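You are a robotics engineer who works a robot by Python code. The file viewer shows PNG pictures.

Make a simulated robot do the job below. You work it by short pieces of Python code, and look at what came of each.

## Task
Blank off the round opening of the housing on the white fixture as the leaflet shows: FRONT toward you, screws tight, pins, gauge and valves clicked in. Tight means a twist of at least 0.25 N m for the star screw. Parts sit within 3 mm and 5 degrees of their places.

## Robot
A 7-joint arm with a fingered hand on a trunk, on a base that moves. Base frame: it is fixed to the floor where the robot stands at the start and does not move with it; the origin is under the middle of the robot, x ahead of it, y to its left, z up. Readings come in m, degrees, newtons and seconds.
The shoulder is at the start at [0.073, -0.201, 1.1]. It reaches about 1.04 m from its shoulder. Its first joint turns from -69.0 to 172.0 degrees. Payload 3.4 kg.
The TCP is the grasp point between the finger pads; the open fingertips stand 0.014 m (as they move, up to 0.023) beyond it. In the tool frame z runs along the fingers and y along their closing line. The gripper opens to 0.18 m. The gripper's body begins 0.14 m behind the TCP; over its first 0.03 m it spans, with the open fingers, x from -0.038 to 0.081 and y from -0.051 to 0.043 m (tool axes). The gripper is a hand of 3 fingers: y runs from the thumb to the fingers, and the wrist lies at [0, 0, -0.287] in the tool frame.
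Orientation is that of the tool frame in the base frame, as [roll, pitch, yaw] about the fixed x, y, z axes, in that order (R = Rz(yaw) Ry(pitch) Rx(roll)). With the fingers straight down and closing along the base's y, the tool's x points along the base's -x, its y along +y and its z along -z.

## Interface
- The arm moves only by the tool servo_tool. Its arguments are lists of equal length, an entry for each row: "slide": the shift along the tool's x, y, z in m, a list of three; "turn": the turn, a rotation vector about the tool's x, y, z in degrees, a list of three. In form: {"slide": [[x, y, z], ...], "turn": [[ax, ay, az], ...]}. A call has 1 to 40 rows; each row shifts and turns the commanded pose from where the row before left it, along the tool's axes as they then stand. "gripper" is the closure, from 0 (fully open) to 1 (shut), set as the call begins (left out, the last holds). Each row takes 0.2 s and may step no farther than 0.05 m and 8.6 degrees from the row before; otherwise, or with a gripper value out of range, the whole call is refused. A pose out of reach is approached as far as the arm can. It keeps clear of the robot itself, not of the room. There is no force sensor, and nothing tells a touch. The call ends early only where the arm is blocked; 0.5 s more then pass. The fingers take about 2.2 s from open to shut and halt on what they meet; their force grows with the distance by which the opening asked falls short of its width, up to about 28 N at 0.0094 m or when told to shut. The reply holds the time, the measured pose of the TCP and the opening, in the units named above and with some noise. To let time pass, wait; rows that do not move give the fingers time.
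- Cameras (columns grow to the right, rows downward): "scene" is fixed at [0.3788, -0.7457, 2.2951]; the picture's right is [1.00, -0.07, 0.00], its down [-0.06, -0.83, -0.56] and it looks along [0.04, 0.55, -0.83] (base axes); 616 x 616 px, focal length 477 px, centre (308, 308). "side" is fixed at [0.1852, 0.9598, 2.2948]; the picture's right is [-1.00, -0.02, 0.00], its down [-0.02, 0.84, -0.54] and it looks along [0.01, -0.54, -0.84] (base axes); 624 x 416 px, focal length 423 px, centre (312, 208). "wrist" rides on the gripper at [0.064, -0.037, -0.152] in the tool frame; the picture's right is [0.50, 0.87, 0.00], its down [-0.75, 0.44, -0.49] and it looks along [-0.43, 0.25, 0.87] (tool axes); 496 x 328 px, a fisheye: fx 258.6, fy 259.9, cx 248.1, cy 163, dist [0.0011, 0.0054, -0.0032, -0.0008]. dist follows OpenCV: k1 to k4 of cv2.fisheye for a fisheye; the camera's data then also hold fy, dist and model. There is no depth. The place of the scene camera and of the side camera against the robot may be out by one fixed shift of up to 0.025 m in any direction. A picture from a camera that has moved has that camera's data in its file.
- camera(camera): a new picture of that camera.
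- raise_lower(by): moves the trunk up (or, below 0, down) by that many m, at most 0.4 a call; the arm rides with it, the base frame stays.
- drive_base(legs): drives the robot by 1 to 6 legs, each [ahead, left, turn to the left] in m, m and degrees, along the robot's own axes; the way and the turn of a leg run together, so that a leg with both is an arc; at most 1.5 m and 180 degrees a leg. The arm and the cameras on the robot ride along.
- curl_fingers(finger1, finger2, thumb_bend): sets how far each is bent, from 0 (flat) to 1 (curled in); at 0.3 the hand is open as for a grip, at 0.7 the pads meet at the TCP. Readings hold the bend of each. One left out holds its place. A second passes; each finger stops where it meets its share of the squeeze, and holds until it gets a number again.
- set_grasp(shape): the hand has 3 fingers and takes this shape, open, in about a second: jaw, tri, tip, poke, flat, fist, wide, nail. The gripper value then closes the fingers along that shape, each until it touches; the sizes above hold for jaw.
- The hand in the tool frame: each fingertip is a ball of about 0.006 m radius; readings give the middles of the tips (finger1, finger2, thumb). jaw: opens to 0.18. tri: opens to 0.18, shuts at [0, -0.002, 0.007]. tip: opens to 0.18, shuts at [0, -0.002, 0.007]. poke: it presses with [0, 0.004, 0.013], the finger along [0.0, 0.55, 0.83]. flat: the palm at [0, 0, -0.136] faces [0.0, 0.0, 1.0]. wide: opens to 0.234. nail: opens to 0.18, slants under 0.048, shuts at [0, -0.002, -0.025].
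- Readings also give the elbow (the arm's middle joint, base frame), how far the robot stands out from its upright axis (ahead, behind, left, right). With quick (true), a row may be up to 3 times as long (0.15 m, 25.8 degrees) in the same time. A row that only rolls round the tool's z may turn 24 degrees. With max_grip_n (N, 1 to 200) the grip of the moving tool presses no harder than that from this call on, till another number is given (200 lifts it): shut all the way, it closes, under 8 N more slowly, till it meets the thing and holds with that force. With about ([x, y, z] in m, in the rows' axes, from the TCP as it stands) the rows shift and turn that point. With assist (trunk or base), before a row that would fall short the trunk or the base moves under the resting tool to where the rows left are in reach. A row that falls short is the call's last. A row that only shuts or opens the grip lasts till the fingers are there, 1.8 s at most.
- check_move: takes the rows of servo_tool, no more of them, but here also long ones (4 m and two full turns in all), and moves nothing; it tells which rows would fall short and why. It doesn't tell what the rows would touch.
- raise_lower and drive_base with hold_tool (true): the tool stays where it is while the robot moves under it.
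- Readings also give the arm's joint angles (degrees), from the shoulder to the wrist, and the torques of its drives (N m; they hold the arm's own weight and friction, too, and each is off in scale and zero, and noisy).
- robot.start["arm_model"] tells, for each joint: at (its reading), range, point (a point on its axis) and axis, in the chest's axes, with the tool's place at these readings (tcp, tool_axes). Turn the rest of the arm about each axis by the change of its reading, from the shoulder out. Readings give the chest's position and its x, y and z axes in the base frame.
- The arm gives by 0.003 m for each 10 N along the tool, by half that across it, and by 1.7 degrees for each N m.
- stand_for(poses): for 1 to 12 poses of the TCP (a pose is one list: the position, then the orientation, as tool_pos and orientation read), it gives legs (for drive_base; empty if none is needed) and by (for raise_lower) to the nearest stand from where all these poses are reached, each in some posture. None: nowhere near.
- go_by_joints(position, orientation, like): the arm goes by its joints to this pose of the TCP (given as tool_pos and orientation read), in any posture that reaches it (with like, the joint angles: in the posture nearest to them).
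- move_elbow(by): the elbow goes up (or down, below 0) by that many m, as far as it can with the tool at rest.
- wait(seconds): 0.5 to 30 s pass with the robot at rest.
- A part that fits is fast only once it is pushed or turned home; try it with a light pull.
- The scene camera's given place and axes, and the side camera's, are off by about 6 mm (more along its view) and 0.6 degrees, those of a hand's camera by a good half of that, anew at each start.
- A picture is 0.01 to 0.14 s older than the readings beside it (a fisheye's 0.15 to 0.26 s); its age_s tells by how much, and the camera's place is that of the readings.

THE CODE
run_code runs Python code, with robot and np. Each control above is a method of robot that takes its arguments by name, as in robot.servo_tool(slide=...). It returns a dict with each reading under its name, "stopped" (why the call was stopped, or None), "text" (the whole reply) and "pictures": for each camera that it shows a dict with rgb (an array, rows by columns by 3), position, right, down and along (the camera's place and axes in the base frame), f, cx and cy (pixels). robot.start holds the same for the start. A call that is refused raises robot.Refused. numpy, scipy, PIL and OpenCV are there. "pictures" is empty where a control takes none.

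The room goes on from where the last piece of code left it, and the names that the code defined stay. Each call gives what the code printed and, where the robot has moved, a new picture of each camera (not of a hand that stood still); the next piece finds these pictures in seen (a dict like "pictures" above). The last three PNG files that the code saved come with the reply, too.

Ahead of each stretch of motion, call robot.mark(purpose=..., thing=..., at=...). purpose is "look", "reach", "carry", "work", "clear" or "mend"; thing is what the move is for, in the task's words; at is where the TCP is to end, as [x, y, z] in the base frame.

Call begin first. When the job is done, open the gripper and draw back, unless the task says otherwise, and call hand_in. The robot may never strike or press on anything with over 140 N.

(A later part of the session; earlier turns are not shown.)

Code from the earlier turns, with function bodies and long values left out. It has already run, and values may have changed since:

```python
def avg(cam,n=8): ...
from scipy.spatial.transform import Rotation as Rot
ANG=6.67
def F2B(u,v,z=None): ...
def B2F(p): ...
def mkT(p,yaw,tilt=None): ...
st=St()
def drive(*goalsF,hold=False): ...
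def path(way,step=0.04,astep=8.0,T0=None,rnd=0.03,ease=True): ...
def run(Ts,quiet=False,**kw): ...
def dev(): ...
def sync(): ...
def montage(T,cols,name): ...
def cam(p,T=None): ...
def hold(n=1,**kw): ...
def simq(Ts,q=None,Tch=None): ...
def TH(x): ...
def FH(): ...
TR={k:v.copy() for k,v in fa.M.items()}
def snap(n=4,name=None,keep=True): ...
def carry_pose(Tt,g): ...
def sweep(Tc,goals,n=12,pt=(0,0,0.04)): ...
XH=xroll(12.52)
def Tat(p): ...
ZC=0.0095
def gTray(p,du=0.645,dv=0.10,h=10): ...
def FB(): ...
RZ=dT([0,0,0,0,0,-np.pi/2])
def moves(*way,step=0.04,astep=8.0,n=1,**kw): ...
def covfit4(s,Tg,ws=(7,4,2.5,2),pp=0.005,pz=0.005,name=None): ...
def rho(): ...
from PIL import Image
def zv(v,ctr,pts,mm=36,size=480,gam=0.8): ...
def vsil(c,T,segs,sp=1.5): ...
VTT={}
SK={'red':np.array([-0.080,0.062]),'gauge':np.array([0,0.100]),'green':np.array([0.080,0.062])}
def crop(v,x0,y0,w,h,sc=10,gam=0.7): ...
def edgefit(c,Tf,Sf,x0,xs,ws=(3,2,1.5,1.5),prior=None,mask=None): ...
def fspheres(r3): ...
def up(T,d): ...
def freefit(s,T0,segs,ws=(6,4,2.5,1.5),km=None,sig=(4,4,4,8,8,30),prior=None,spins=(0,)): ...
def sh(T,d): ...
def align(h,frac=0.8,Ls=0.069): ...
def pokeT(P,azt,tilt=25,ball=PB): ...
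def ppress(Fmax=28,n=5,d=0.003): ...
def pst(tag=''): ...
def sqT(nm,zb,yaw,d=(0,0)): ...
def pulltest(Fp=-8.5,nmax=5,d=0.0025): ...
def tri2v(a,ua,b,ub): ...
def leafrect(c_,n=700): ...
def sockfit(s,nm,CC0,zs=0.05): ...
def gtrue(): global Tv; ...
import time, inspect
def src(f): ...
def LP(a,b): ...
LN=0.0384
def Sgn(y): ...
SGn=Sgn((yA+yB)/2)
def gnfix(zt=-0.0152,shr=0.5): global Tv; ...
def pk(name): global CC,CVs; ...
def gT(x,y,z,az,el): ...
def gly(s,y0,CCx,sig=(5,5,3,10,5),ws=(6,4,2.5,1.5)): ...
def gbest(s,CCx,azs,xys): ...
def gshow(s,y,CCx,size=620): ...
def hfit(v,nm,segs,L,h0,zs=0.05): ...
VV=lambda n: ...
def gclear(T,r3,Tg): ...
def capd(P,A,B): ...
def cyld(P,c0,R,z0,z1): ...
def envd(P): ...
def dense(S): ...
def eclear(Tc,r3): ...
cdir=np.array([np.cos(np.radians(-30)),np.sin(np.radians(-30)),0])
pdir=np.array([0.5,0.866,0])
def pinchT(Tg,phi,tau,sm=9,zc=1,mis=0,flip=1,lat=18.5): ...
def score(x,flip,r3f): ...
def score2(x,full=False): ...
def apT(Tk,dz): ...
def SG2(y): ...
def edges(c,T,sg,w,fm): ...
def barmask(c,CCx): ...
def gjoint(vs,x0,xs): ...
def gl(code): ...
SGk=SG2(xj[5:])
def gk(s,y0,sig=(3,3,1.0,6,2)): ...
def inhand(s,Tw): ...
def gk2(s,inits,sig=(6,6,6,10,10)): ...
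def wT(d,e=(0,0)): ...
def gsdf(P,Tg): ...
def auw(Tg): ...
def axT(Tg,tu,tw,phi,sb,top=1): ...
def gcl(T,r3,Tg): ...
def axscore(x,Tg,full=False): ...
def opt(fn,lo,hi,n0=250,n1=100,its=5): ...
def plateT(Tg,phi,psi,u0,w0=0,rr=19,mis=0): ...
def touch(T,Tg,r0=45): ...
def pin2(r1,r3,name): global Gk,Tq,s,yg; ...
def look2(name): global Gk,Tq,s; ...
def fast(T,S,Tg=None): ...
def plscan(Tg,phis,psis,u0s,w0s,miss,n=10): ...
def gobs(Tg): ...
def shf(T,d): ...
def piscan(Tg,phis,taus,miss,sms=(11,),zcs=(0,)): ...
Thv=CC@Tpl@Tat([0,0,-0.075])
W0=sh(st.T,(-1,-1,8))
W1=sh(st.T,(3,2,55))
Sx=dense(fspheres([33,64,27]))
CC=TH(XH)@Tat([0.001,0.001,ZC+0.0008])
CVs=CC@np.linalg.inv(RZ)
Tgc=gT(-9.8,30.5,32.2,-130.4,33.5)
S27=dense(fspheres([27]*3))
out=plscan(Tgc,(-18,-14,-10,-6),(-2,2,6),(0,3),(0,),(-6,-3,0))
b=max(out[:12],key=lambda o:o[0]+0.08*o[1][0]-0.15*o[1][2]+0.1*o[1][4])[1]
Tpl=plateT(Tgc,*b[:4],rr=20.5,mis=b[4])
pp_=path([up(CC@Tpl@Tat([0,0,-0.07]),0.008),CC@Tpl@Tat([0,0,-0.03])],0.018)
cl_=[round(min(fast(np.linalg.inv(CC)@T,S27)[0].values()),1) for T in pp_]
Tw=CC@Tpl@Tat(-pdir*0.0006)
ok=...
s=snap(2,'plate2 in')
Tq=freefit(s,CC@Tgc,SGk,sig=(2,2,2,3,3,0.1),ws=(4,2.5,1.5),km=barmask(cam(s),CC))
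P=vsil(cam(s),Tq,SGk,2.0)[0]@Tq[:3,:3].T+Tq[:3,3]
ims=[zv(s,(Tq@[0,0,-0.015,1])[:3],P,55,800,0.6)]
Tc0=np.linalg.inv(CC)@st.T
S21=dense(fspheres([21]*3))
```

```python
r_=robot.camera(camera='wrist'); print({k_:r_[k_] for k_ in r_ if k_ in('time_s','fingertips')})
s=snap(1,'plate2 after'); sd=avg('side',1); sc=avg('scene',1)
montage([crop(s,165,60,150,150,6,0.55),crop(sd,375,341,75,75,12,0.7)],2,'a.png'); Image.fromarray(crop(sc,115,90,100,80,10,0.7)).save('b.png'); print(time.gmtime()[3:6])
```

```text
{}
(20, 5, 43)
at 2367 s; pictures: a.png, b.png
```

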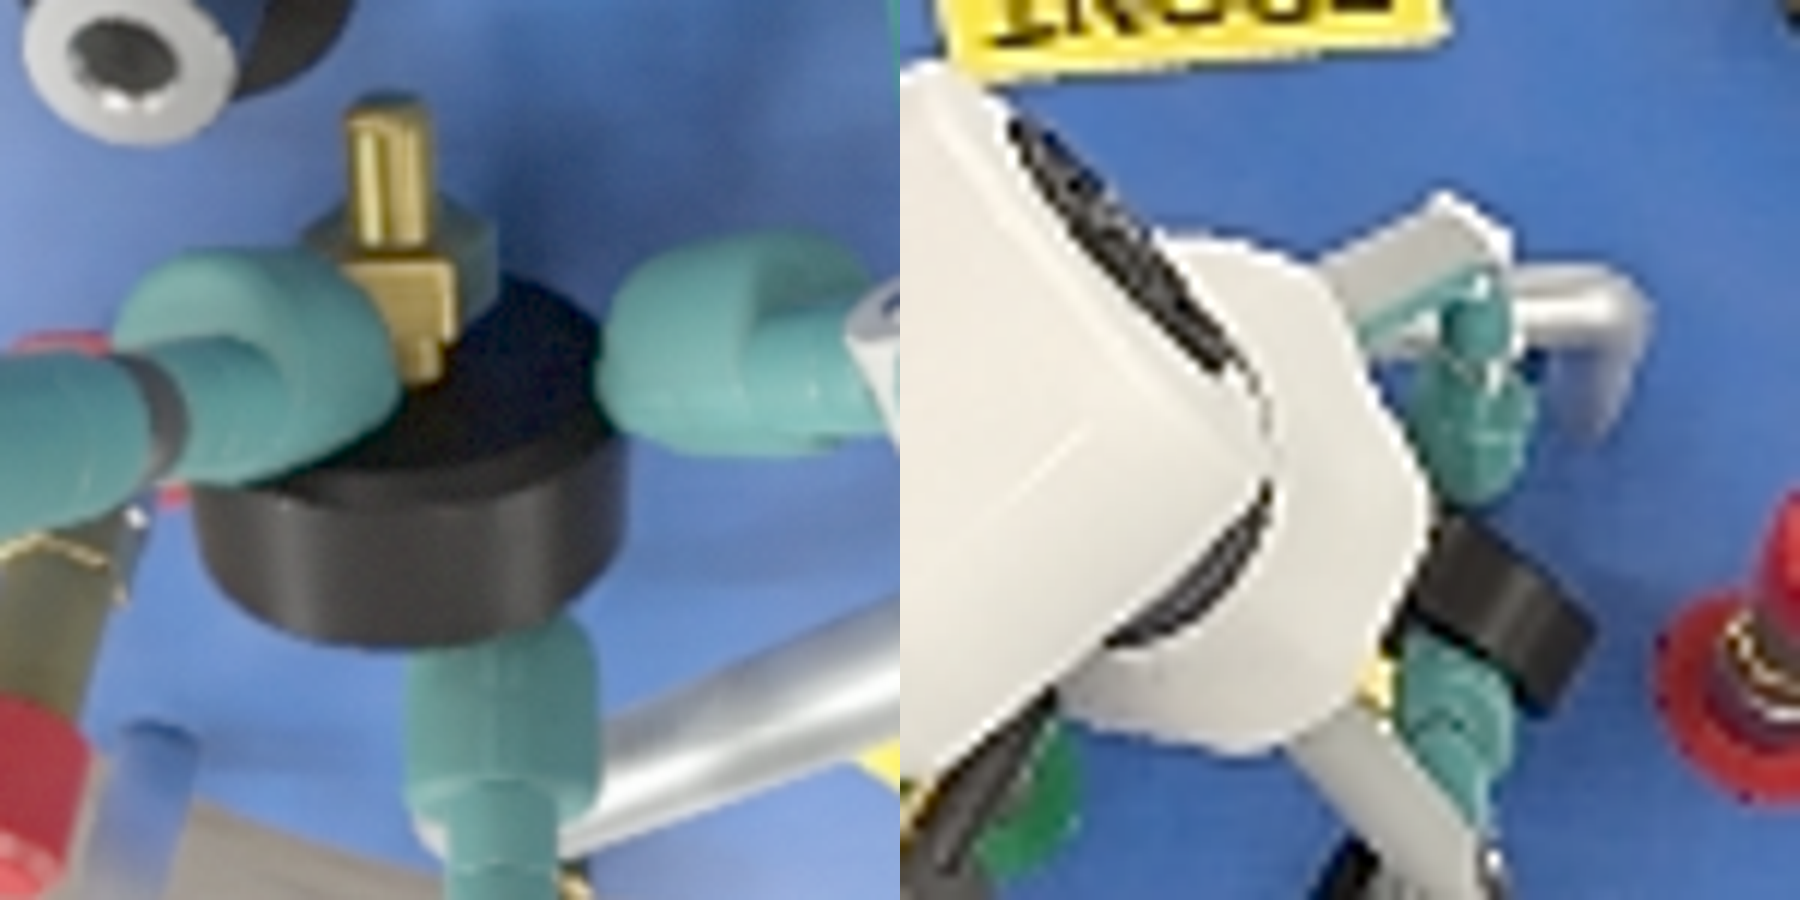

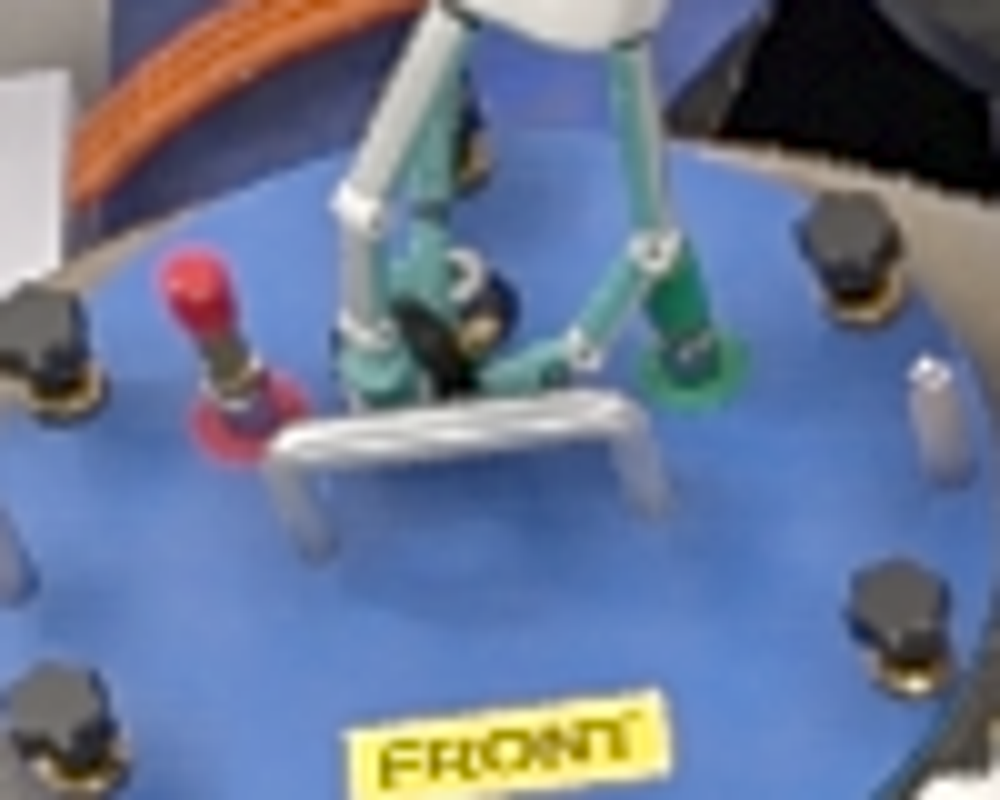

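```python
c=cam(s); out=[]
for y0 in [(x,y,26.5,az,el) for x,y in ((-30,28),(-24,34),(-34,34)) for az in (-132,) for el in (0,12)]:
    y=edgefit(c,lambda y:CC@gT(*y),lambda y:SGk,np.array(y0,float),np.array((6,6,1.0,10,8.)),ws=(8,5,3,2,1.5),mask=barmask(c,CC),prior=lambda y:[(y[2]-(26*np.cos(np.radians(y[4]))+19*np.sin(np.radians(max(y[4],0)))))/0.1]); out.append((round(edgefit.info[1]/np.sqrt(edgefit.info[0]),4),y.round(1),edgefit.info))
out.sort(key=lambda b:b[0]); print(out[:3]); yg=out[0][1]; Tgc=gT(*yg); Tq=CC@Tgc; Gk=inhand(s,Tq); print(gobs(Tgc))
P=vsil(c,Tq,SGk,2.0)[0]@Tq[:3,:3].T+Tq[:3,3]; montage([zv(s,(Tq@[0,0,-0.015,1])[:3],P,55,800,0.6)],1,'a.png')
Tc0=np.linalg.inv(CC)@s['T']; a,u,w=auw(Tgc); S=fspheres(rho()); P=S[:,:3]@Tc0[:3,:3].T+Tc0[:3,3]*1000; d=gsdf(P,Tgc).min(0)-S[:,3]
for j in range(3): L=P[j*15]-Tgc[:3,3]*1000; print(j,'ball a,u,w',np.round([L@a,L@u,L@w],1),d[j*15:j*15+5].round(1))
S27=dense(fspheres([26]*3)); out=plscan(Tgc,(-10,0,10),(-20,-12,-5,0),(-6,-2,2),(0,),(0,))
for o_ in out[:8]: print(o_,(-plateT(Tgc,*o_[1][:4],rr=20.5,mis=o_[1][4])[:3,2]).round(2))
```

```text
[(np.float64(0.0109), array([ -21.7,   42.1,   31.8, -135.3,   17.6]), (165, 0.14)), (np.float64(0.0109), array([ -21.7,   42.1,   31.8, -135.3,   17.6]), (165, 0.14)), (np.float64(0.0173), array([ -21.7,   42.4,   32. , -137.2,   17.8]), (147, 0.21))]
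 case centre in hand: along pinch -11.1 toward camera -2.1 z 15.4 | tips mid -0.1 9.6 | axis [ 0.02 -0.98  0.18]
{'bar': 19.309065981787548, 'post': 40.18256641530776, 'green': 53.60664453346385, 'red': 26.896107095499815, 'sock': 11.510744513722663, 'knob': 67.53008751683294, 'pin': 130.94114366429187}
0 ball a,u,w [-21.5   2.4  28.3] [-3.3 -1.1  1.8  5.2 17.8]
1 ball a,u,w [ 9.9 10.4 12.3] [ 1.5  1.2  1.   1.9 12.9]
2 ball a,u,w [-21.7   6.7  -3.8] [-4.8 -3.9 -3.4 -2.8  6.8]
(4.0, (-10, 0, -6, 0, 0), 1.0, {'cover': 7.5, 'green': 6.2, 'sock': 7.6}) [0.33 0.09 0.94]
(4.0, (-10, 0, -2, 0, 0), 1.0, {}) [0.33 0.09 0.94]
(4.0, (-10, 0, 2, 0, 0), 1.0, {}) [0.33 0.09 0.94]
(4.0, (0, 0, -6, 0, 0), 1.0, {'green': 5.3, 'sock': 5.0}) [0.21 0.21 0.95]
(4.0, (0, 0, -2, 0, 0), 1.0, {'green': 6.4, 'sock': 7.3}) [0.21 0.21 0.95]
(4.0, (0, 0, 2, 0, 0), 1.0, {}) [0.21 0.21 0.95]
(4.0, (10, 0, -2, 0, 0), 1.0, {'sock': 4.6}) [0.09 0.33 0.94]
(4.0, (10, 0, 2, 0, 0), 1.0, {'sock': 7.0}) [0.09 0.33 0.94]
at 2367 s; pictures: a.png
```

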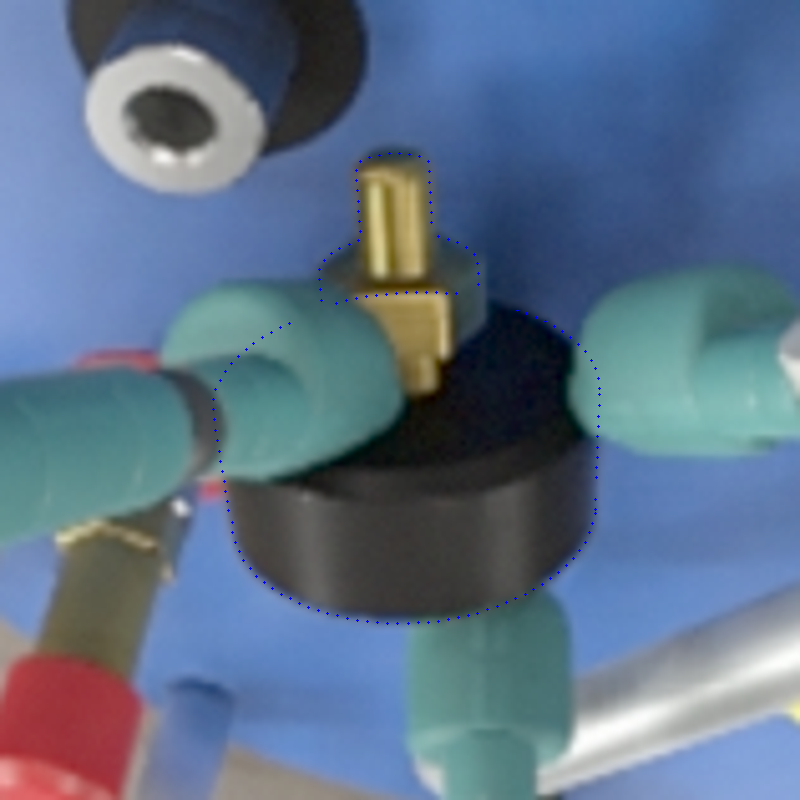

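```python
Tgc=gT(-18.5,45,32.2,-135.3,33.5); Tpl=plateT(Tgc,-5,4,12,0,rr=20.5); Tw=CC@Tpl
pp_=path([Tw],0.006,4); S29=dense(fspheres([29]*3)); cl_=[round(min(fast(np.linalg.inv(CC)@T,S29)[0].values()),1) for T in pp_]; print(cl_,(np.linalg.inv(CC)@st.T)[:3,3].round(3),Tpl[:3,3].round(3),simq(pp_)[:,[3,5,7]].round().T)
if min(cl_)>2:
    run([st.T@Tat([0,0,0.0003])]+pp_+[Tw]*3,quiet=True,gripper=0.75); print(rho(),FH().round(1)); tau0=np.array(st.r['joint torques'])
    s=snap(3,'gauge ly16'); CVs=covfit4(s,CVs,pp=0.003,pz=0.0003); CC=CVs@RZ; print((np.linalg.inv(TH(XH))@CC)[:3,3]*1000)
    c=cam(s); out=[]
    for y0 in [(x,y,32,az,el) for x,y,az in ((-18.5,45,-135),(-13,39,-126)) for el in (25,33)]:
        y=edgefit(c,lambda y:CC@gT(*y),lambda y:SGk,np.array(y0,float),np.array((6,6,1.0,10,6.)),ws=(7,5,3,2,1.5),mask=barmask(c,CC),prior=lambda y:[(y[2]-(26*np.cos(np.radians(y[4]))+19*np.sin(np.radians(max(y[4],0)))))/0.05]); out.append((round(edgefit.info[1]/np.sqrt(edgefit.info[0]),4),y.round(1),edgefit.info))
    out.sort(key=lambda b:b[0]); print(out[:2]); yg=out[0][1]; Tgc=gT(*yg); Tq=CC@Tgc; Gk=inhand(s,Tq); print(gobs(Tgc))
    P=vsil(c,Tq,SGk,2.0)[0]@Tq[:3,:3].T+Tq[:3,3]; montage([zv(s,(Tq@[0,0,-0.015,1])[:3],P,55,800,0.6)],1,'a.png')
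    out=plscan(Tgc,(-15,-8,0,8),(0,6,12),(-5,-1,3),(0,),(0,))
    for o_ in out[:12]: print(o_,(-plateT(Tgc,*o_[1][:4],rr=20.5,mis=o_[1][4])[:3,2]).round(2))
```

```text
[6.1, 1.0, -4.7, -7.2] [-0.     0.045  0.04 ] [-0.001  0.06   0.038] [[55. 51. 47. 46.]
 [89. 90. 92. 93.]
 [ 0.  0.  0.  0.]]
at 2367 s; pictures: none, as the robot has not moved
```

```python
print(eclear(Tpl,[29]*3))
Tgc=gT(-20,42,32,-135.3,30); S27=dense(fspheres([26.5]*3))
out=plscan(Tgc,(-25,-18,-10,0),(0,8,16,24),(-3,2,7),(0,),(0,))
for o_ in out[:14]: print(o_,(-plateT(Tgc,*o_[1][:4],rr=20.5,mis=o_[1][4])[:3,2]).round(2))
```

```text
{'cover': 17.5, 'bar': 25.4, 'post': 36.6, 'green': -7.2, 'red': 41.2, 'sock': 5.3, 'knob': 28.8, 'pin': 86.5}
(4.5, (-25, 0, 7, 0, 0), 1.5, {'green': 7.7}) [0.62 0.02 0.78]
(4.3, (-25, 0, 2, 0, 0), 1.5, {'cover': 4.3, 'green': 8.0}) [0.62 0.02 0.78]
(4.2, (-25, 8, 2, 0, 0), 1.2, {'cover': 4.6}) [ 0.53 -0.07  0.85]
(4.2, (-25, 8, 7, 0, 0), 1.2, {}) [ 0.53 -0.07  0.85]
(4.2, (-18, 8, 2, 0, 0), 1.2, {'cover': 7.0, 'sock': 8.0}) [0.46 0.03 0.89]
(4.2, (-18, 8, 7, 0, 0), 1.2, {}) [0.46 0.03 0.89]
(4.2, (-10, 8, 2, 0, 0), 1.2, {'green': 4.6, 'sock': 6.7}) [0.38 0.14 0.91]
(4.2, (-10, 8, 7, 0, 0), 1.2, {'green': 5.8}) [0.38 0.14 0.91]
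(3.1, (-25, 16, 2, 0, 0), 0.1, {'cover': 5.0}) [ 0.43 -0.15  0.89]
(3.1, (-25, 16, 7, 0, 0), 0.1, {}) [ 0.43 -0.15  0.89]
(3.1, (-18, 16, 2, 0, 0), 0.1, {'cover': 7.3}) [ 0.36 -0.06  0.93]
(3.1, (-18, 16, 7, 0, 0), 0.1, {}) [ 0.36 -0.06  0.93]
(3.1, (-10, 16, 2, 0, 0), 0.1, {'sock': 7.8}) [0.28 0.05 0.96]
(3.1, (-10, 16, 7, 0, 0), 0.1, {}) [0.28 0.05 0.96]
at 2367 s; pictures: none, as the robot has not moved
```

```python
Tpl=plateT(Tgc,-15,10,6,0,rr=20.5); Tw=CC@Tpl
pp_=path([Tw],0.006,4); S28=dense(fspheres([28]*3)); cl_=[round(min(fast(np.linalg.inv(CC)@T,S28)[0].values()),1) for T in pp_]; print(cl_,Tpl[:3,3].round(3),simq(pp_)[:,[3,5,7]].round().T)
def gk3(s,inits):
    c=cam(s); out=[]
    for y0 in inits:
        y=edgefit(c,lambda y:CC@gT(*y),lambda y:SGk,np.array(y0,float),np.array((6,6,1.0,10,6.)),ws=(7,5,3,2,1.5),mask=barmask(c,CC),prior=lambda y:[(y[2]-(26*np.cos(np.radians(y[4]))+19*np.sin(np.radians(max(y[4],0)))))/0.05]); out.append((round(edgefit.info[1]/np.sqrt(edgefit.info[0]),4),y.round(1),edgefit.info))
    out.sort(key=lambda b:b[0]); print(out[:2]); return out[0][1]
if min(cl_)>2:
    run([st.T@Tat([0,0,0.0003])]+pp_+[Tw]*3,quiet=True,gripper=0.76); print(rho(),FH().round(1)); tau0=np.array(st.r['joint torques'])
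    s=snap(3,'gauge ly16'); CVs=covfit4(s,CVs,pp=0.003,pz=0.0003); CC=CVs@RZ; print((np.linalg.inv(TH(XH))@CC)[:3,3]*1000)
    yg=gk3(s,[(x,y,32,az,el) for x,y,az in ((-20,42,-135),(-14,38,-126)) for el in (22,33)]); Tgc=gT(*yg); Tq=CC@Tgc; Gk=inhand(s,Tq); print(gobs(Tgc))
    P=vsil(cam(s),Tq,SGk,2.0)[0]@Tq[:3,:3].T+Tq[:3,3]; montage([zv(s,(Tq@[0,0,-0.015,1])[:3],P,55,800,0.6)],1,'a.png')
    out=plscan(Tgc,(-18,-12,-6),(0,6,12),(-4,0),(0,),(0,))
    for o_ in out[:10]: print(o_,(-plateT(Tgc,*o_[1][:4],rr=20.5,mis=o_[1][4])[:3,2]).round(2))
```

```text
[8.5, 9.1, 9.4, 8.8] [-0.005  0.053  0.034] [[58. 63. 68. 69.]
 [87. 83. 79. 78.]
 [ 0.  0.  0.  0.]]
[27.9 27.1 27.7] [ 0.9 -1.2  0.1]
  cover [ 0.6 -2.6  1. ] turn -0.0 n [79, 18, 0] med 0.18
[ 2.6102  0.6066 10.4915]
[(np.float64(0.0133), array([ -22. ,   39.8,   32.2, -135.4,   22.1]), (225, 0.2)), (np.float64(0.014), array([ -22. ,   39.8,   32.2, -135.4,   21.9]), (224, 0.21))]
 case centre in hand: along pinch 1.4 toward camera -10.2 z 8.6 | tips mid 0.3 13.9 | axis [ 0.03 -1.   -0.03]
{'bar': 17.32540486399447, 'post': 36.42909119185918, 'green': 54.28906966177459, 'red': 26.769230246515356, 'sock': 14.122067708239701, 'knob': 70.64469467569157, 'pin': 128.8012413290957}
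(4.5, (-18, 0, -4, 0, 0), 1.5, {'cover': 4.9}) [0.47 0.03 0.88]
(4.5, (-18, 0, 0, 0, 0), 1.5, {}) [0.47 0.03 0.88]
(4.5, (-12, 0, 0, 0, 0), 1.5, {'green': 5.6}) [0.41 0.11 0.91]
(4.3, (-18, 6, -4, 0, 0), 1.3, {'cover': 5.2}) [ 0.4  -0.04  0.92]
(4.3, (-18, 6, 0, 0, 0), 1.3, {}) [ 0.4  -0.04  0.92]
(4.3, (-12, 6, -4, 0, 0), 1.3, {'cover': 7.2}) [0.34 0.04 0.94]
(4.3, (-12, 6, 0, 0, 0), 1.3, {}) [0.34 0.04 0.94]
(4.3, (-6, 6, -4, 0, 0), 1.3, {}) [0.27 0.12 0.96]
(4.3, (-6, 6, 0, 0, 0), 1.3, {}) [0.27 0.12 0.96]
(4.2, (-12, 0, -4, 0, 0), 1.5, {'cover': 6.9, 'green': 4.2}) [0.41 0.11 0.91]
at 2373 s; pictures: scene, wrist, side, a.png
```

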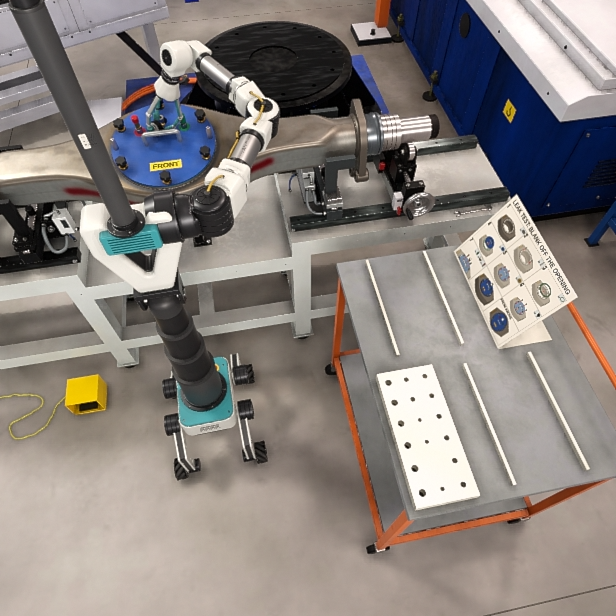

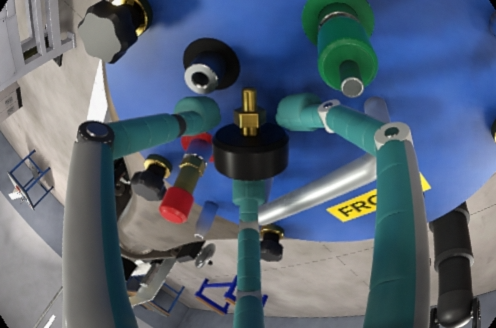

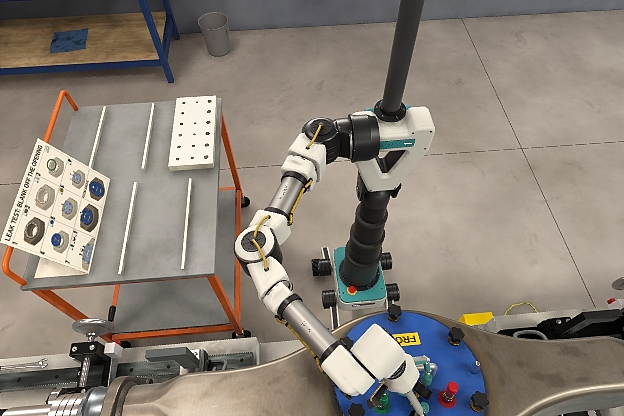

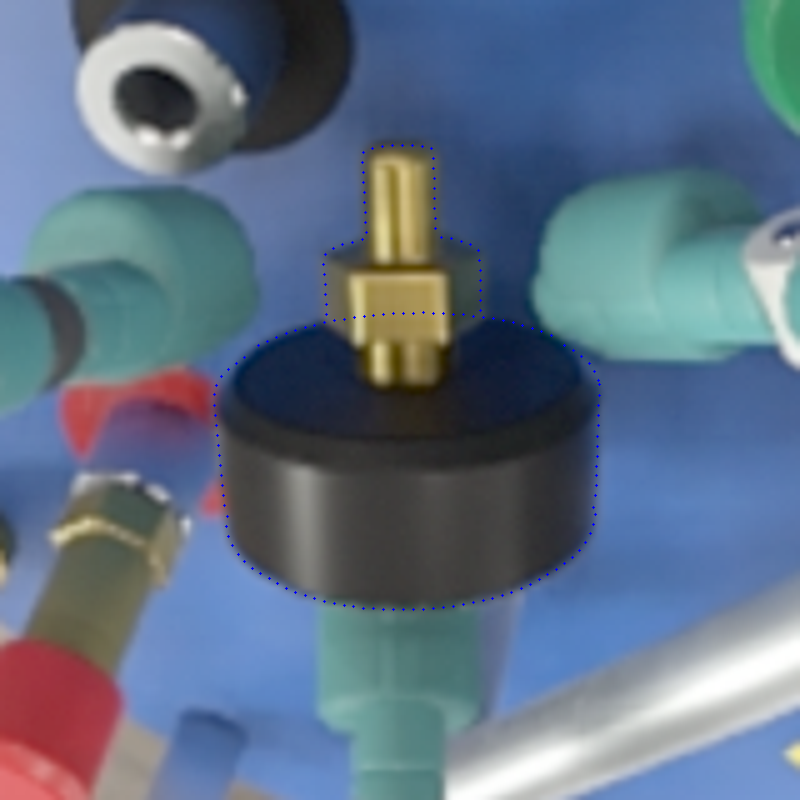

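```python
Ta=st.T@Tat(-cdir*0.0032+pdir*0.0012+[0,0,0.008]); Tc0=np.linalg.inv(CC)@Ta; print(eclear(Tc0,[27.5]*3))
dv=np.array([0.1,0.15,1.0]); print([(round(min(fast(shf(Tc0,dv*d),S21)[0].values()),1),round(min(gobs(shf(Tgc,dv*d)).values()),1)) for d in (0,9,18,30,45)])
if min(eclear(Tc0,[27.5]*3).values())>2:
    run([st.T@Tat(-cdir*0.002+[0,0,0.002]),st.T@Tat(-cdir*0.003+pdir*0.001+[0,0,0.006]),Ta,Ta],quiet=True); print(FH().round(1))
    Gk=np.linalg.inv(Ta)@Tq
    run([sh(Ta,dv*d) for d in (0.25,0.6,20,36,40,40.3,40.6)],quiet=True,gripper=0.85,max_grip_n=200); print(st.r['time_s'],rho(),FH().round(1))
    montage([look2('plate3 up')],1,'a.png')
```

```text
{'cover': 4.4, 'bar': 10.3, 'post': 17.2, 'green': 10.5, 'red': 36.0, 'sock': 7.6, 'knob': 44.0, 'pin': 83.5}
[(6.8, 14.1), (13.0, 13.9), (15.7, 14.9), (20.1, 16.8), (29.3, 23.4)]
[0.3 0.1 0.9]
2376.3 [14.  19.9 17.4] [-1.  -0.1 -1.7]
(164, 0.21)
 case centre in hand: along pinch 0.5 toward camera -5.4 z 8.6 | tips mid -2.1 8.3 | axis [ 0.04 -1.   -0.06]
 top [-19.8  46.2  65. ] tip [12.5 79.  45.5] el 23.0
at 2376 s; pictures: scene, wrist, side, a.png
```

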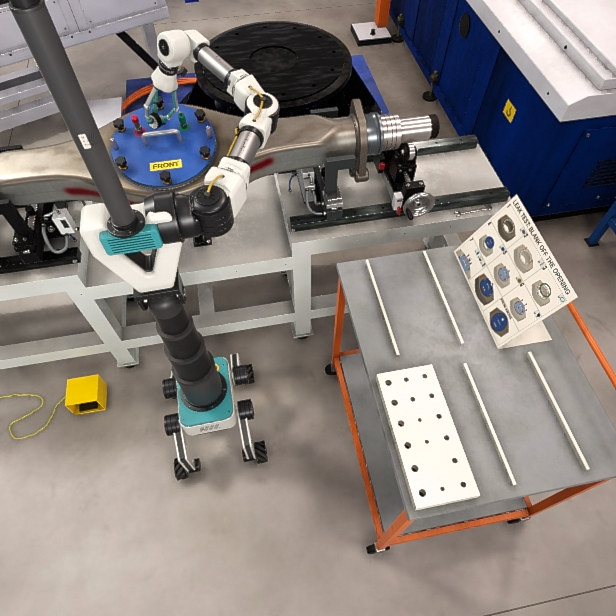

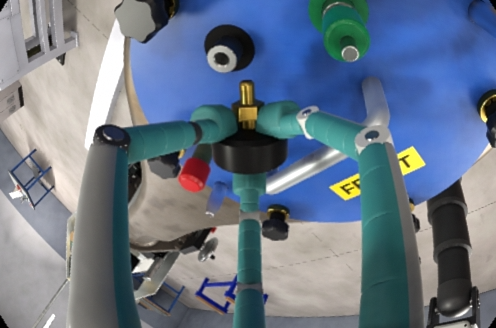

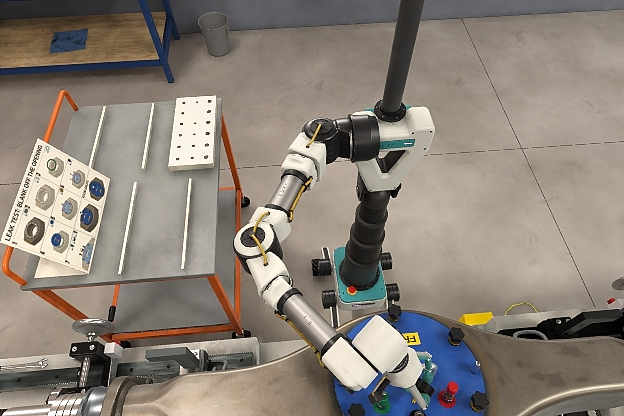

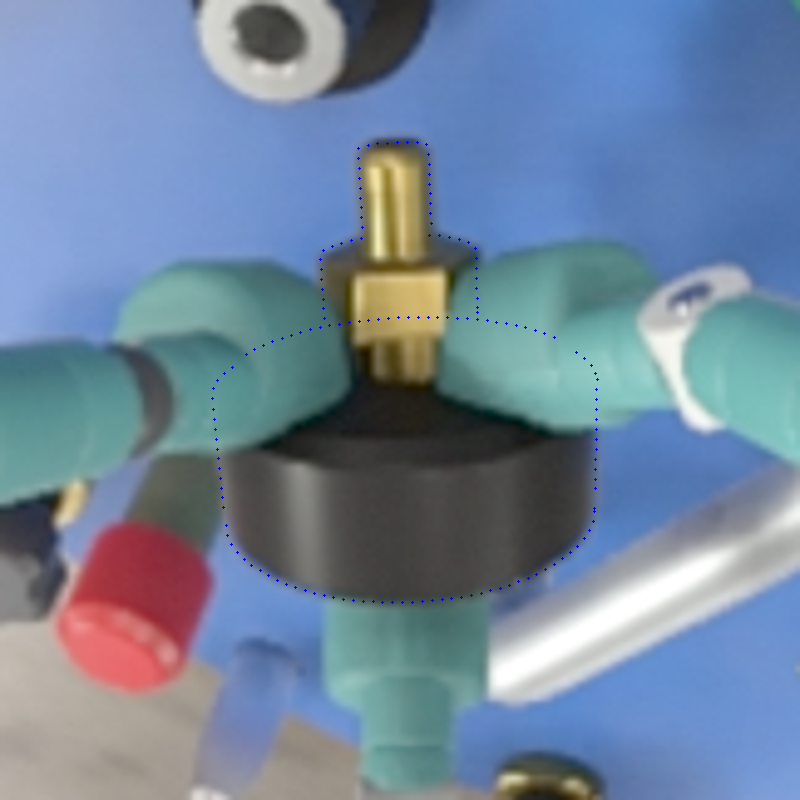

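```python
HP=np.array([B2F(v)[:2] for v in list(TR.values())]+[B2F(VTT[n][:3,3])[:2] for n in VTT]); print({k_:B2F(v)[:2].round(3).tolist() for k_,v in TR.items()},{n:B2F(VTT[n][:3,3])[:2].round(3).tolist() for n in VTT}); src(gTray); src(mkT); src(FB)
a_=Gk[:3,2]; u_=np.array([0,0,-1.]); u_=u_-a_*(a_@u_); u_/=np.linalg.norm(u_); Gs=Gk.copy(); Gs[:3,:3]=np.c_[np.cross(u_,a_),u_,a_]
print(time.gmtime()[3:6])
```

```text
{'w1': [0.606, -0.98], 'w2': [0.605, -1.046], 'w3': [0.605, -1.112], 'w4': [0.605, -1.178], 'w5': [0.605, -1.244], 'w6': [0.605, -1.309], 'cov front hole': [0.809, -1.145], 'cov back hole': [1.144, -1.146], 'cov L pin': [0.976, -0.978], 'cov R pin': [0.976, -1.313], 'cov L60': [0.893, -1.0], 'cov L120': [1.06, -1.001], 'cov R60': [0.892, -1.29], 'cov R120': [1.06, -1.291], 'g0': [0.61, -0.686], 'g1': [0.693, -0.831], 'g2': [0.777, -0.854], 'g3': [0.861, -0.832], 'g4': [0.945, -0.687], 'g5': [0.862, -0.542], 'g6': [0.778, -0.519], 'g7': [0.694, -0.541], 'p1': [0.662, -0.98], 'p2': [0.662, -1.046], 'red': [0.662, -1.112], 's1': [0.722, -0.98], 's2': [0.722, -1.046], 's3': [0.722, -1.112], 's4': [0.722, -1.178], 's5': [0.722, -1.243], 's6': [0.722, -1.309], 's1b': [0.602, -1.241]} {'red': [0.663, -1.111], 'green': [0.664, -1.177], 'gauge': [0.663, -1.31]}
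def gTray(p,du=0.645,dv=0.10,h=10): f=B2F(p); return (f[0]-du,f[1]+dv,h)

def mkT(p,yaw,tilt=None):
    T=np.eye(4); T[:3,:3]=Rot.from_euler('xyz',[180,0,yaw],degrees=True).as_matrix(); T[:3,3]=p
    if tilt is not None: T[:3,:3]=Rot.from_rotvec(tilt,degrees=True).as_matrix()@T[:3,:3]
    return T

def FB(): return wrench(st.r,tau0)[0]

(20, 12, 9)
at 2376 s; pictures: none, as the robot has not moved
```

```python
ZT=0.9335; pl=np.r_[F2B(0.634,-1.079),ZT]; TT=Tat(pl); g=gTray(pl)
def layT(h,el=31.5): return TT@gT(0,0,26*np.cos(np.radians(el))+19*np.sin(np.radians(el))+h,180+ANG,el)@np.linalg.inv(Gs)
Tl=layT(35); Thi=Tl.copy(); Thi[2,3]=1.33; Tc=carry_pose(Thi,g); T1=up(st.T,0.05)
pp_=path([T1,Tc],0.03,6); q=simq(pp_); sw=sweep(Tc,[g],8); print(q[[0,-1],:7].round(),q[:,7].max().round(1),Tc[:3,3].round(3),sw[:,3].max().round(3),sw[:,4].max().round(3),[round(min(fast(np.linalg.inv(CC)@T,S21)[0].values())) for T in pp_])
Tax=TT@axT(gT(0,0,32.3,180+ANG,33.5),10,0,0,17,top=2)
q2=simq(path([carry_pose(T,g) for T in (Thi,Tl,layT(0),layT(60),Tax@Tat([0,0,-0.07]),Tax)],T0=Tc),q=q[-1,:7]); print(q2[::6,:8].round())
if q[:,7].max()<1 and q2[:,7].max()<1 and sw[:,3].max()<-0.28:
    robot.mark(purpose='mend',thing='gauge',at=[round(float(x),3) for x in layT(0)[:3,3]])
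    run(pp_+[pp_[-1]]*2,quiet=True); print(rho())
    s=snap(1,'carry chk'); Tq=freefit(s,s['T']@Gs,SGk,sig=(2,2,3,4,4,0.1),ws=(5,3,2,1.5)); print(freefit.info); G_=inhand(s,Tq)
    if np.linalg.norm(G_[:3,3]-Gs[:3,3])<0.006:
        drive(g); sync(); moves(layT(100),layT(25),step=0.035,n=3); tau0=np.array(st.r['joint torques']); print(rho())
        s=snap(2,'lay hover'); Tq=freefit(s,s['T']@Gs,SGk,sig=(2,2,3,4,4,0.1),ws=(5,3,2,1.5)); print(freefit.info); G_=inhand(s,Tq)
```

```text
[[  95.   34.  -80.   69.  -77.   81.   25.]
 [ 117.   16. -147.   29.  -30.  115.  -45.]] 31.9 [0.096 0.744 1.33 ] -0.382 0.403 [35, 52, 52, 45, 42, 41, 47, 48, 52, 61, 72, 76]
[[ 115.   15. -147.   28.  -30.  115.  -45.   27.]
 [  91.   11. -147.   12.  -31.  108.  -51.    0.]
 [  97.   22. -142.   42.  -36.   83.  -37.    0.]
 [ 117.   39. -147.   97.  -83.   33.   37.    0.]
 [  99.   37. -131.  111. -151.   63.  114.    0.]]
at 2376 s; pictures: none, as the robot has not moved
```

```python
AZL=180
def layT(h,el=31.5,az=None): return TT@gT(0,0,26*np.cos(np.radians(el))+19*np.sin(np.radians(el))+h,(AZL if az is None else az)+ANG,el)@np.linalg.inv(Gs)
for az in (160,180,200):
    Thi=layT(0,5,az); Thi[2,3]=1.33; Tc=carry_pose(Thi,g); pp_=path([T1,Tc],0.03,6); q=simq(pp_)
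    for top in (2,0):
        Tax=TT@axT(gT(0,0,32.3,az+ANG,33.5),10,0,0,17,top=top)
        q2=simq(path([carry_pose(T,g) for T in (Thi,layT(100,20,az),layT(0,az=az),layT(60,az=az),Tax@Tat([0,0,-0.07]),Tax)],T0=Tc,step=0.06,astep=12),q=q[-1,:7]); print(az,top,q[:,7].max().round(1),q2[:,7].max().round(1),'q6max',q2[:,5].max().round(),'q4min',q2[:,3].min().round(),'end',q2[-1,:7].round())
```

```text
160 2 0.0 1.3 q6max 108.0 q4min 6.0 end [ 103.   18. -141.   99. -133.   66.  134.]
160 0 0.0 1.3 q6max 108.0 q4min 6.0 end [ 106.   14. -147.  100. -132.   62.   19.]
180 2 0.0 11.2 q6max 109.0 q4min 5.0 end [  97.   37. -129.  108. -152.   61.  112.]
180 0 0.0 11.2 q6max 109.0 q4min 4.0 end [ 106.   26. -146.  109. -152.   55.   10.]
200 2 0.0 10.8 q6max 109.0 q4min 3.0 end [  90.   52. -120.  109. -156.   43.   86.]
200 0 0.0 10.8 q6max 109.0 q4min 3.0 end [ 102.   45. -137.  110. -161.   40.  -17.]
at 2376 s; pictures: none, as the robot has not moved
```

```python
AZL=162; g=gTray(pl,du=0.61); Thi=layT(0,5); Thi[2,3]=1.33; Tc=carry_pose(Thi,g); pp_=path([T1,Tc],0.03,6); q=simq(pp_); sw=sweep(Tc,[g],8)
Tax=TT@axT(gT(0,0,32.3,AZL+ANG,33.5),10,0,0,17,top=0)
q2=simq(path([carry_pose(T,g) for T in (Thi,layT(100,20),layT(0),layT(60),Tax@Tat([0,0,-0.07]),Tax)],T0=Tc,step=0.06,astep=12),q=q[-1,:7])
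cl_=[round(min(fast(np.linalg.inv(CC)@T,S21)[0].values())) for T in pp_]; print(q[:,7].max().round(1),q2[:,7].max().round(1),q2[-1,:7].round(),sw[:,3].max().round(3),sw[:,4].max().round(3),cl_)
if q[:,7].max()<1 and q2[:,7].max()<1 and sw[:,3].max()<-0.28 and min(cl_)>20:
    robot.mark(purpose='mend',thing='gauge',at=[round(float(x),3) for x in layT(0)[:3,3]])
    run(pp_+[pp_[-1]]*2,quiet=True); print(rho())
    s=snap(1,'carry chk'); Tq=freefit(s,s['T']@Gs,SGk,sig=(2,2,3,4,4,0.1),ws=(5,3,2,1.5)); print(freefit.info); G_=inhand(s,Tq)
    if np.linalg.norm(G_[:3,3]-Gs[:3,3])<0.007:
        drive(g); sync(); moves(layT(100,20),layT(25),step=0.035,n=3); tau0=np.array(st.r['joint torques']); print(rho())
        s=snap(2,'lay hover'); Tq=freefit(s,s['T']@Gs,SGk,sig=(2,2,3,4,4,0.1),ws=(5,3,2,1.5)); print(freefit.info); G_=inhand(s,Tq)
```

```text
0.0 0.0 [  86.   36. -116.  109. -148.   82.   -2.] -0.379 0.425 [35, 53, 52, 49, 53, 57, 69, 88, 97]
[14.5 19.9 17.4]
(157, 0.23)
 case centre in hand: along pinch 1.7 toward camera -5.8 z 12.0 | tips mid -1.9 8.6 | axis [ 0.05 -1.   -0.07]
base F [ 0.0182 -0.9836] 10.13 None
[14.5 19.9 17.4]
(194, 0.32)
 case centre in hand: along pinch 1.4 toward camera -4.6 z 9.8 | tips mid -1.9 8.6 | axis [ 0.06 -0.99 -0.13]
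at 2386 s; pictures: scene, wrist, side
```

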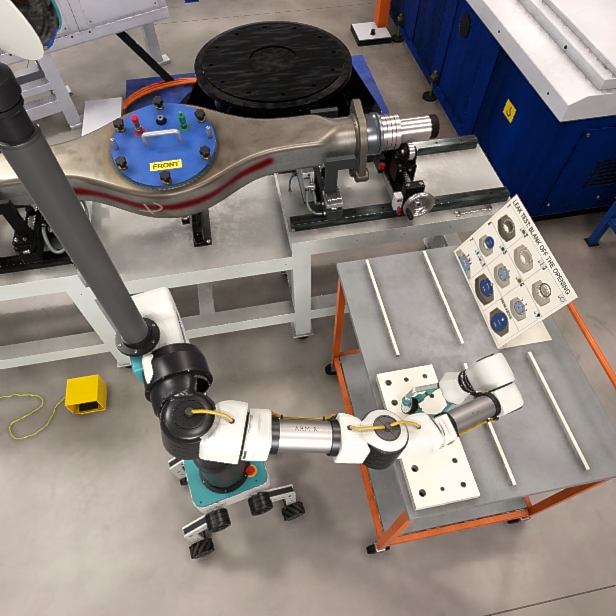

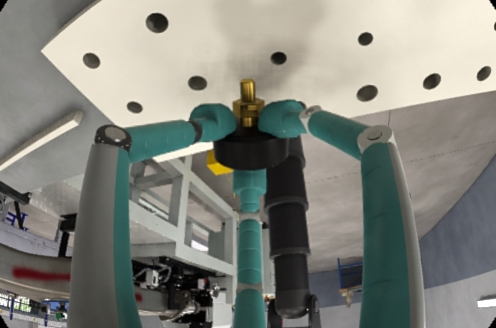

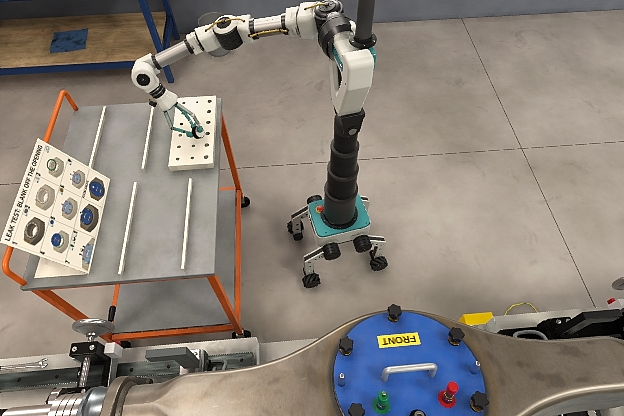

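```python
run([layT(h) for h in (16,9,5,5,5)],quiet=True); print(FB().round(1))
for h in (3,1,-1,-3,-5):
    run([layT(h)]*3,quiet=True); f=FB(); print(h,f.round(1))
    if f[2]>2.0: break
hold(3,gripper=0.72,quiet=True); print(rho(),FB().round(1))
Tgt=gT(0,0,32.3,AZL+ANG,33.5); Tax=TT@axT(Tgt,10,0,0,17,top=0); Thv=Tax@Tat([0,0,-0.06])
W1=st.T@Tat([0,0,-0.055]); Wm=W1.copy(); Wm[:3,3]=pl+[0,0,0.115]; Wm[:3,:3]=Rot.from_rotvec(Rot.from_matrix(Thv[:3,:3]@W1[:3,:3].T).as_rotvec()*0.5).as_matrix()@W1[:3,:3]
pp_=path([W1,Wm,Thv],0.025,8); S38=dense(fspheres([40]*3)); S31=dense(fspheres([31.5]*3))
cl_=[round(fast(np.linalg.inv(TT)@T,S31,Tgt)[1],1) for T in pp_]; cz=[round(fast(np.linalg.inv(TT)@T,S31)[0]['cover'],1) for T in pp_]; print(cl_,cz,simq(pp_)[:,7].max())
robot.mark(purpose='reach',thing='gauge',at=[round(float(x),3) for x in Tax[:3,3]])
if min(cl_)>2 and min(cz)>5:
    run(pp_[:4],quiet=True); run(pp_[4:]+[pp_[-1]]*3,quiet=True,gripper=0.63); tau0=np.array(st.r['joint torques'])
    s=snap(3,'ax hover'); c=cam(s); out=[]
    SGd=[(-2.4,24.8,-2.39,24.8,48,3)]+SGk
    for y0 in [(x,y,32.3,AZL+ANG+d,33.5) for x,y,d in ((0,0,0),(0,7,-8),(0,-7,8))]:
        y=edgefit(c,lambda y:TT@gT(*y),lambda y:SGd,np.array(y0,float),np.array((8,8,1.0,10,1.)),ws=(8,5,3,2,1.5)); out.append((round(edgefit.info[1]/np.sqrt(edgefit.info[0]),4),y.round(1),edgefit.info))
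    out.sort(key=lambda b:b[0]); print(out[:3]); yg=out[0][1]; Tgt=gT(*yg); Tq=TT@Tgt
    P=vsil(c,Tq,SGd,2.0)[0]@Tq[:3,:3].T+Tq[:3,3]; montage([zv(s,(Tq@[0,0,-0.01,1])[:3],P,55,800,0.6)],1,'a.png')
```

```text
[ 1.3 -0.2  2.4]
3 [ 0.9 -0.1  3. ]
[31.8 31.6 32.1] [-0.8  0.3 -0.3]
[2.4, 15.1, 31.3, 34.3, 35.4, 35.7, 37.5, 41.1, 46.2, 42.6, 38.4, 35.8, 34.9, 33.8, 31.7, 31.5] [23.5, 44.3, 64.0, 69.7, 75.2, 80.5, 85.7, 90.8, 95.7, 90.1, 82.4, 74.5, 65.9, 57.7, 49.8, 46.8] 0.0016543053530366128
[(np.float64(0.0131), array([ -5.3,  -3.5,  32.2, 174.4,  31.7]), (280, 0.22)), (np.float64(0.0132), array([ -5.3,  -3.5,  32.2, 174.4,  31.7]), (278, 0.22)), (np.float64(0.0242), array([ -6.3,   2.5,  41.8, 140.8,  63.2]), (288, 0.41))]
at 2395 s; pictures: scene, wrist, side, a.png
```

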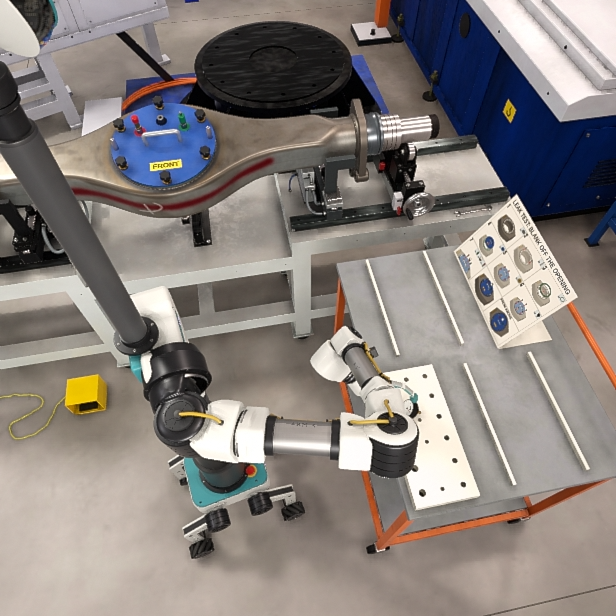

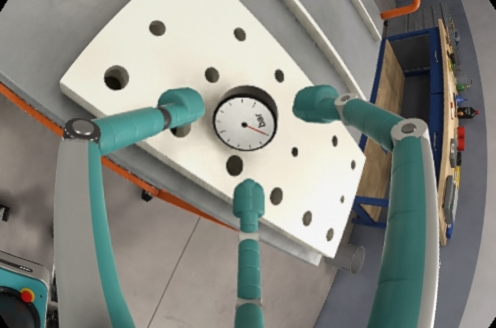

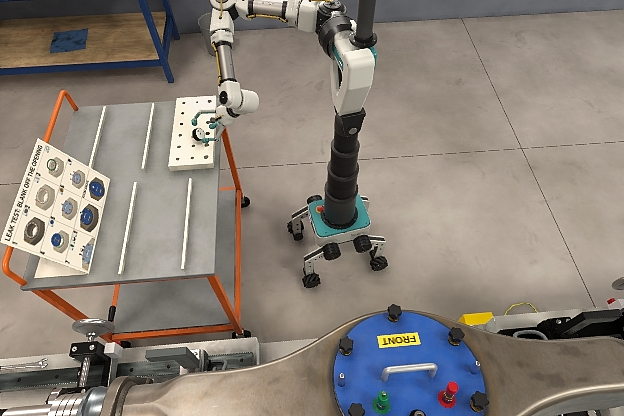

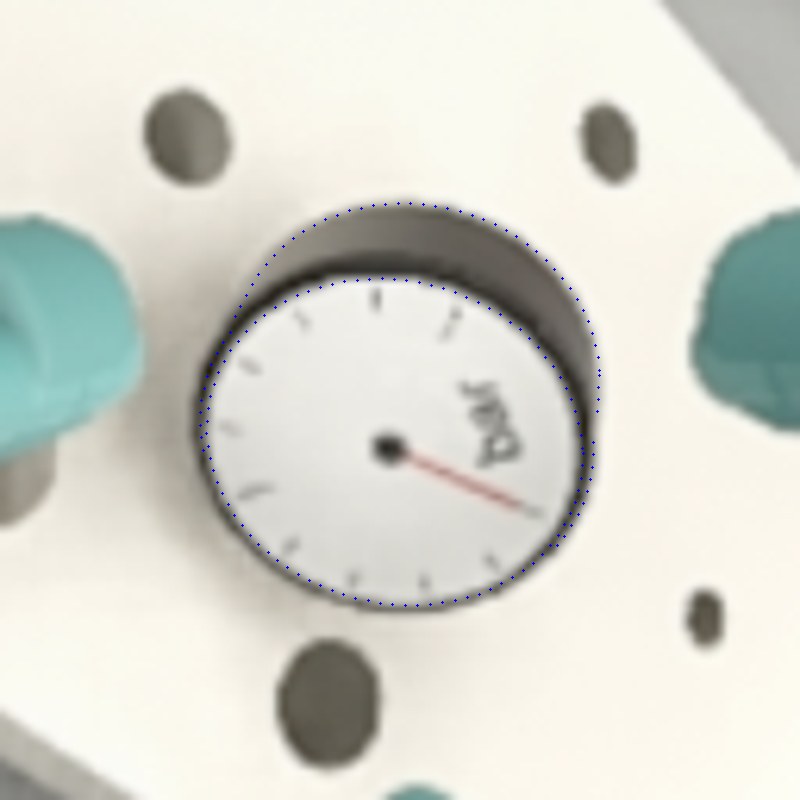

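```python
Tgt=gT(yg[0],yg[1],32.3,yg[3],33); Ta0=axT(Tgt,8,0,0,17,top=0); S39=dense(fspheres([39]*3)); print(fast(Ta0,S39,Tgt)[0]['cover'],fast(Ta0,S39,Tgt)[1]); Tax=TT@Ta0
for ds in ((48,34,22,14,14,14),):
    run([Tax@Tat([0,0,-d/1000]) for d in ds],quiet=True,gripper=0.645); print(FB().round(1),rho())
def axlook(name,T0,sig=(3,3,2,3,3,0.1)):
    global s,Tq,Gk
    s=snap(2,name); Tq=freefit(s,T0,SGd,sig=sig,ws=(5,3,2,1.5)); Gk=np.linalg.inv(s['T'])@Tq; print(' top in tool',(Gk[:3,3]*1000).round(1),'case centre',((Gk@[0,0,-0.01,1])[:3]*1000).round(1),'tilt',np.degrees(Gk[:2,2]).round(1),freefit.info)
    P=vsil(cam(s),Tq,SGd,2.0)[0]@Tq[:3,:3].T+Tq[:3,3]; return zv(s,(Tq@[0,0,-0.01,1])[:3],P,55,800,0.6)
ims=[axlook('ax near',TT@Tgt)]; Tl_=np.linalg.inv(TT)@Tq; print((Tl_[:3,3]*1000).round(1),np.degrees(np.arctan2(Tl_[1,2],Tl_[0,2])).round(1),np.degrees(np.arcsin(Tl_[2,2])).round(1))
# slide the fit along the camera's ray to the known height
cp=(np.linalg.inv(TT)@np.r_[cam(s)['position'],1])[:3]; pt=Tl_[:3,3]; pt=cp+(pt-cp)*((0.0323+pt[2])/2-cp[2])/(pt[2]-cp[2])
Tgt=gT(*(pt*1000),np.degrees(np.arctan2(Tl_[1,2],Tl_[0,2])),33); Tax=TT@axT(Tgt,8,0,0,17,top=0)
for ds in ((9,5,5),(2,0,0,0)):
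    run([Tax@Tat([0,0,-d/1000]) for d in ds],quiet=True); f=FB(); print(ds[-1],f.round(1),rho())
    if np.linalg.norm(f)>3.5: break
ims.append(axlook('ax in',TT@Tgt)); montage(ims,2,'a.png')
```

```text
2.324299590400475 6.655499559285332
[-0.3 -0.6 -0.4] [37.8 38.1 37.6]
 top in tool [-3.4 -0.3  7.2] case centre [-1.9  0.4 17. ] tilt [-8.6 -4.3] (326, 0.24)
[-3.7 -5.1 29.7] 175.2 31.6
5 [-0.5 -0.4  0.1] [37.8 38.1 37.6]
0 [-0.3 -0.5 -0.3] [37.8 38.1 37.6]
 top in tool [ -2.1  -0.7 -10.7] case centre [-0.7  0.  -0.9] tilt [-8.1 -4.3] (349, 0.21)
at 2399 s; pictures: scene, wrist, side, a.png
```

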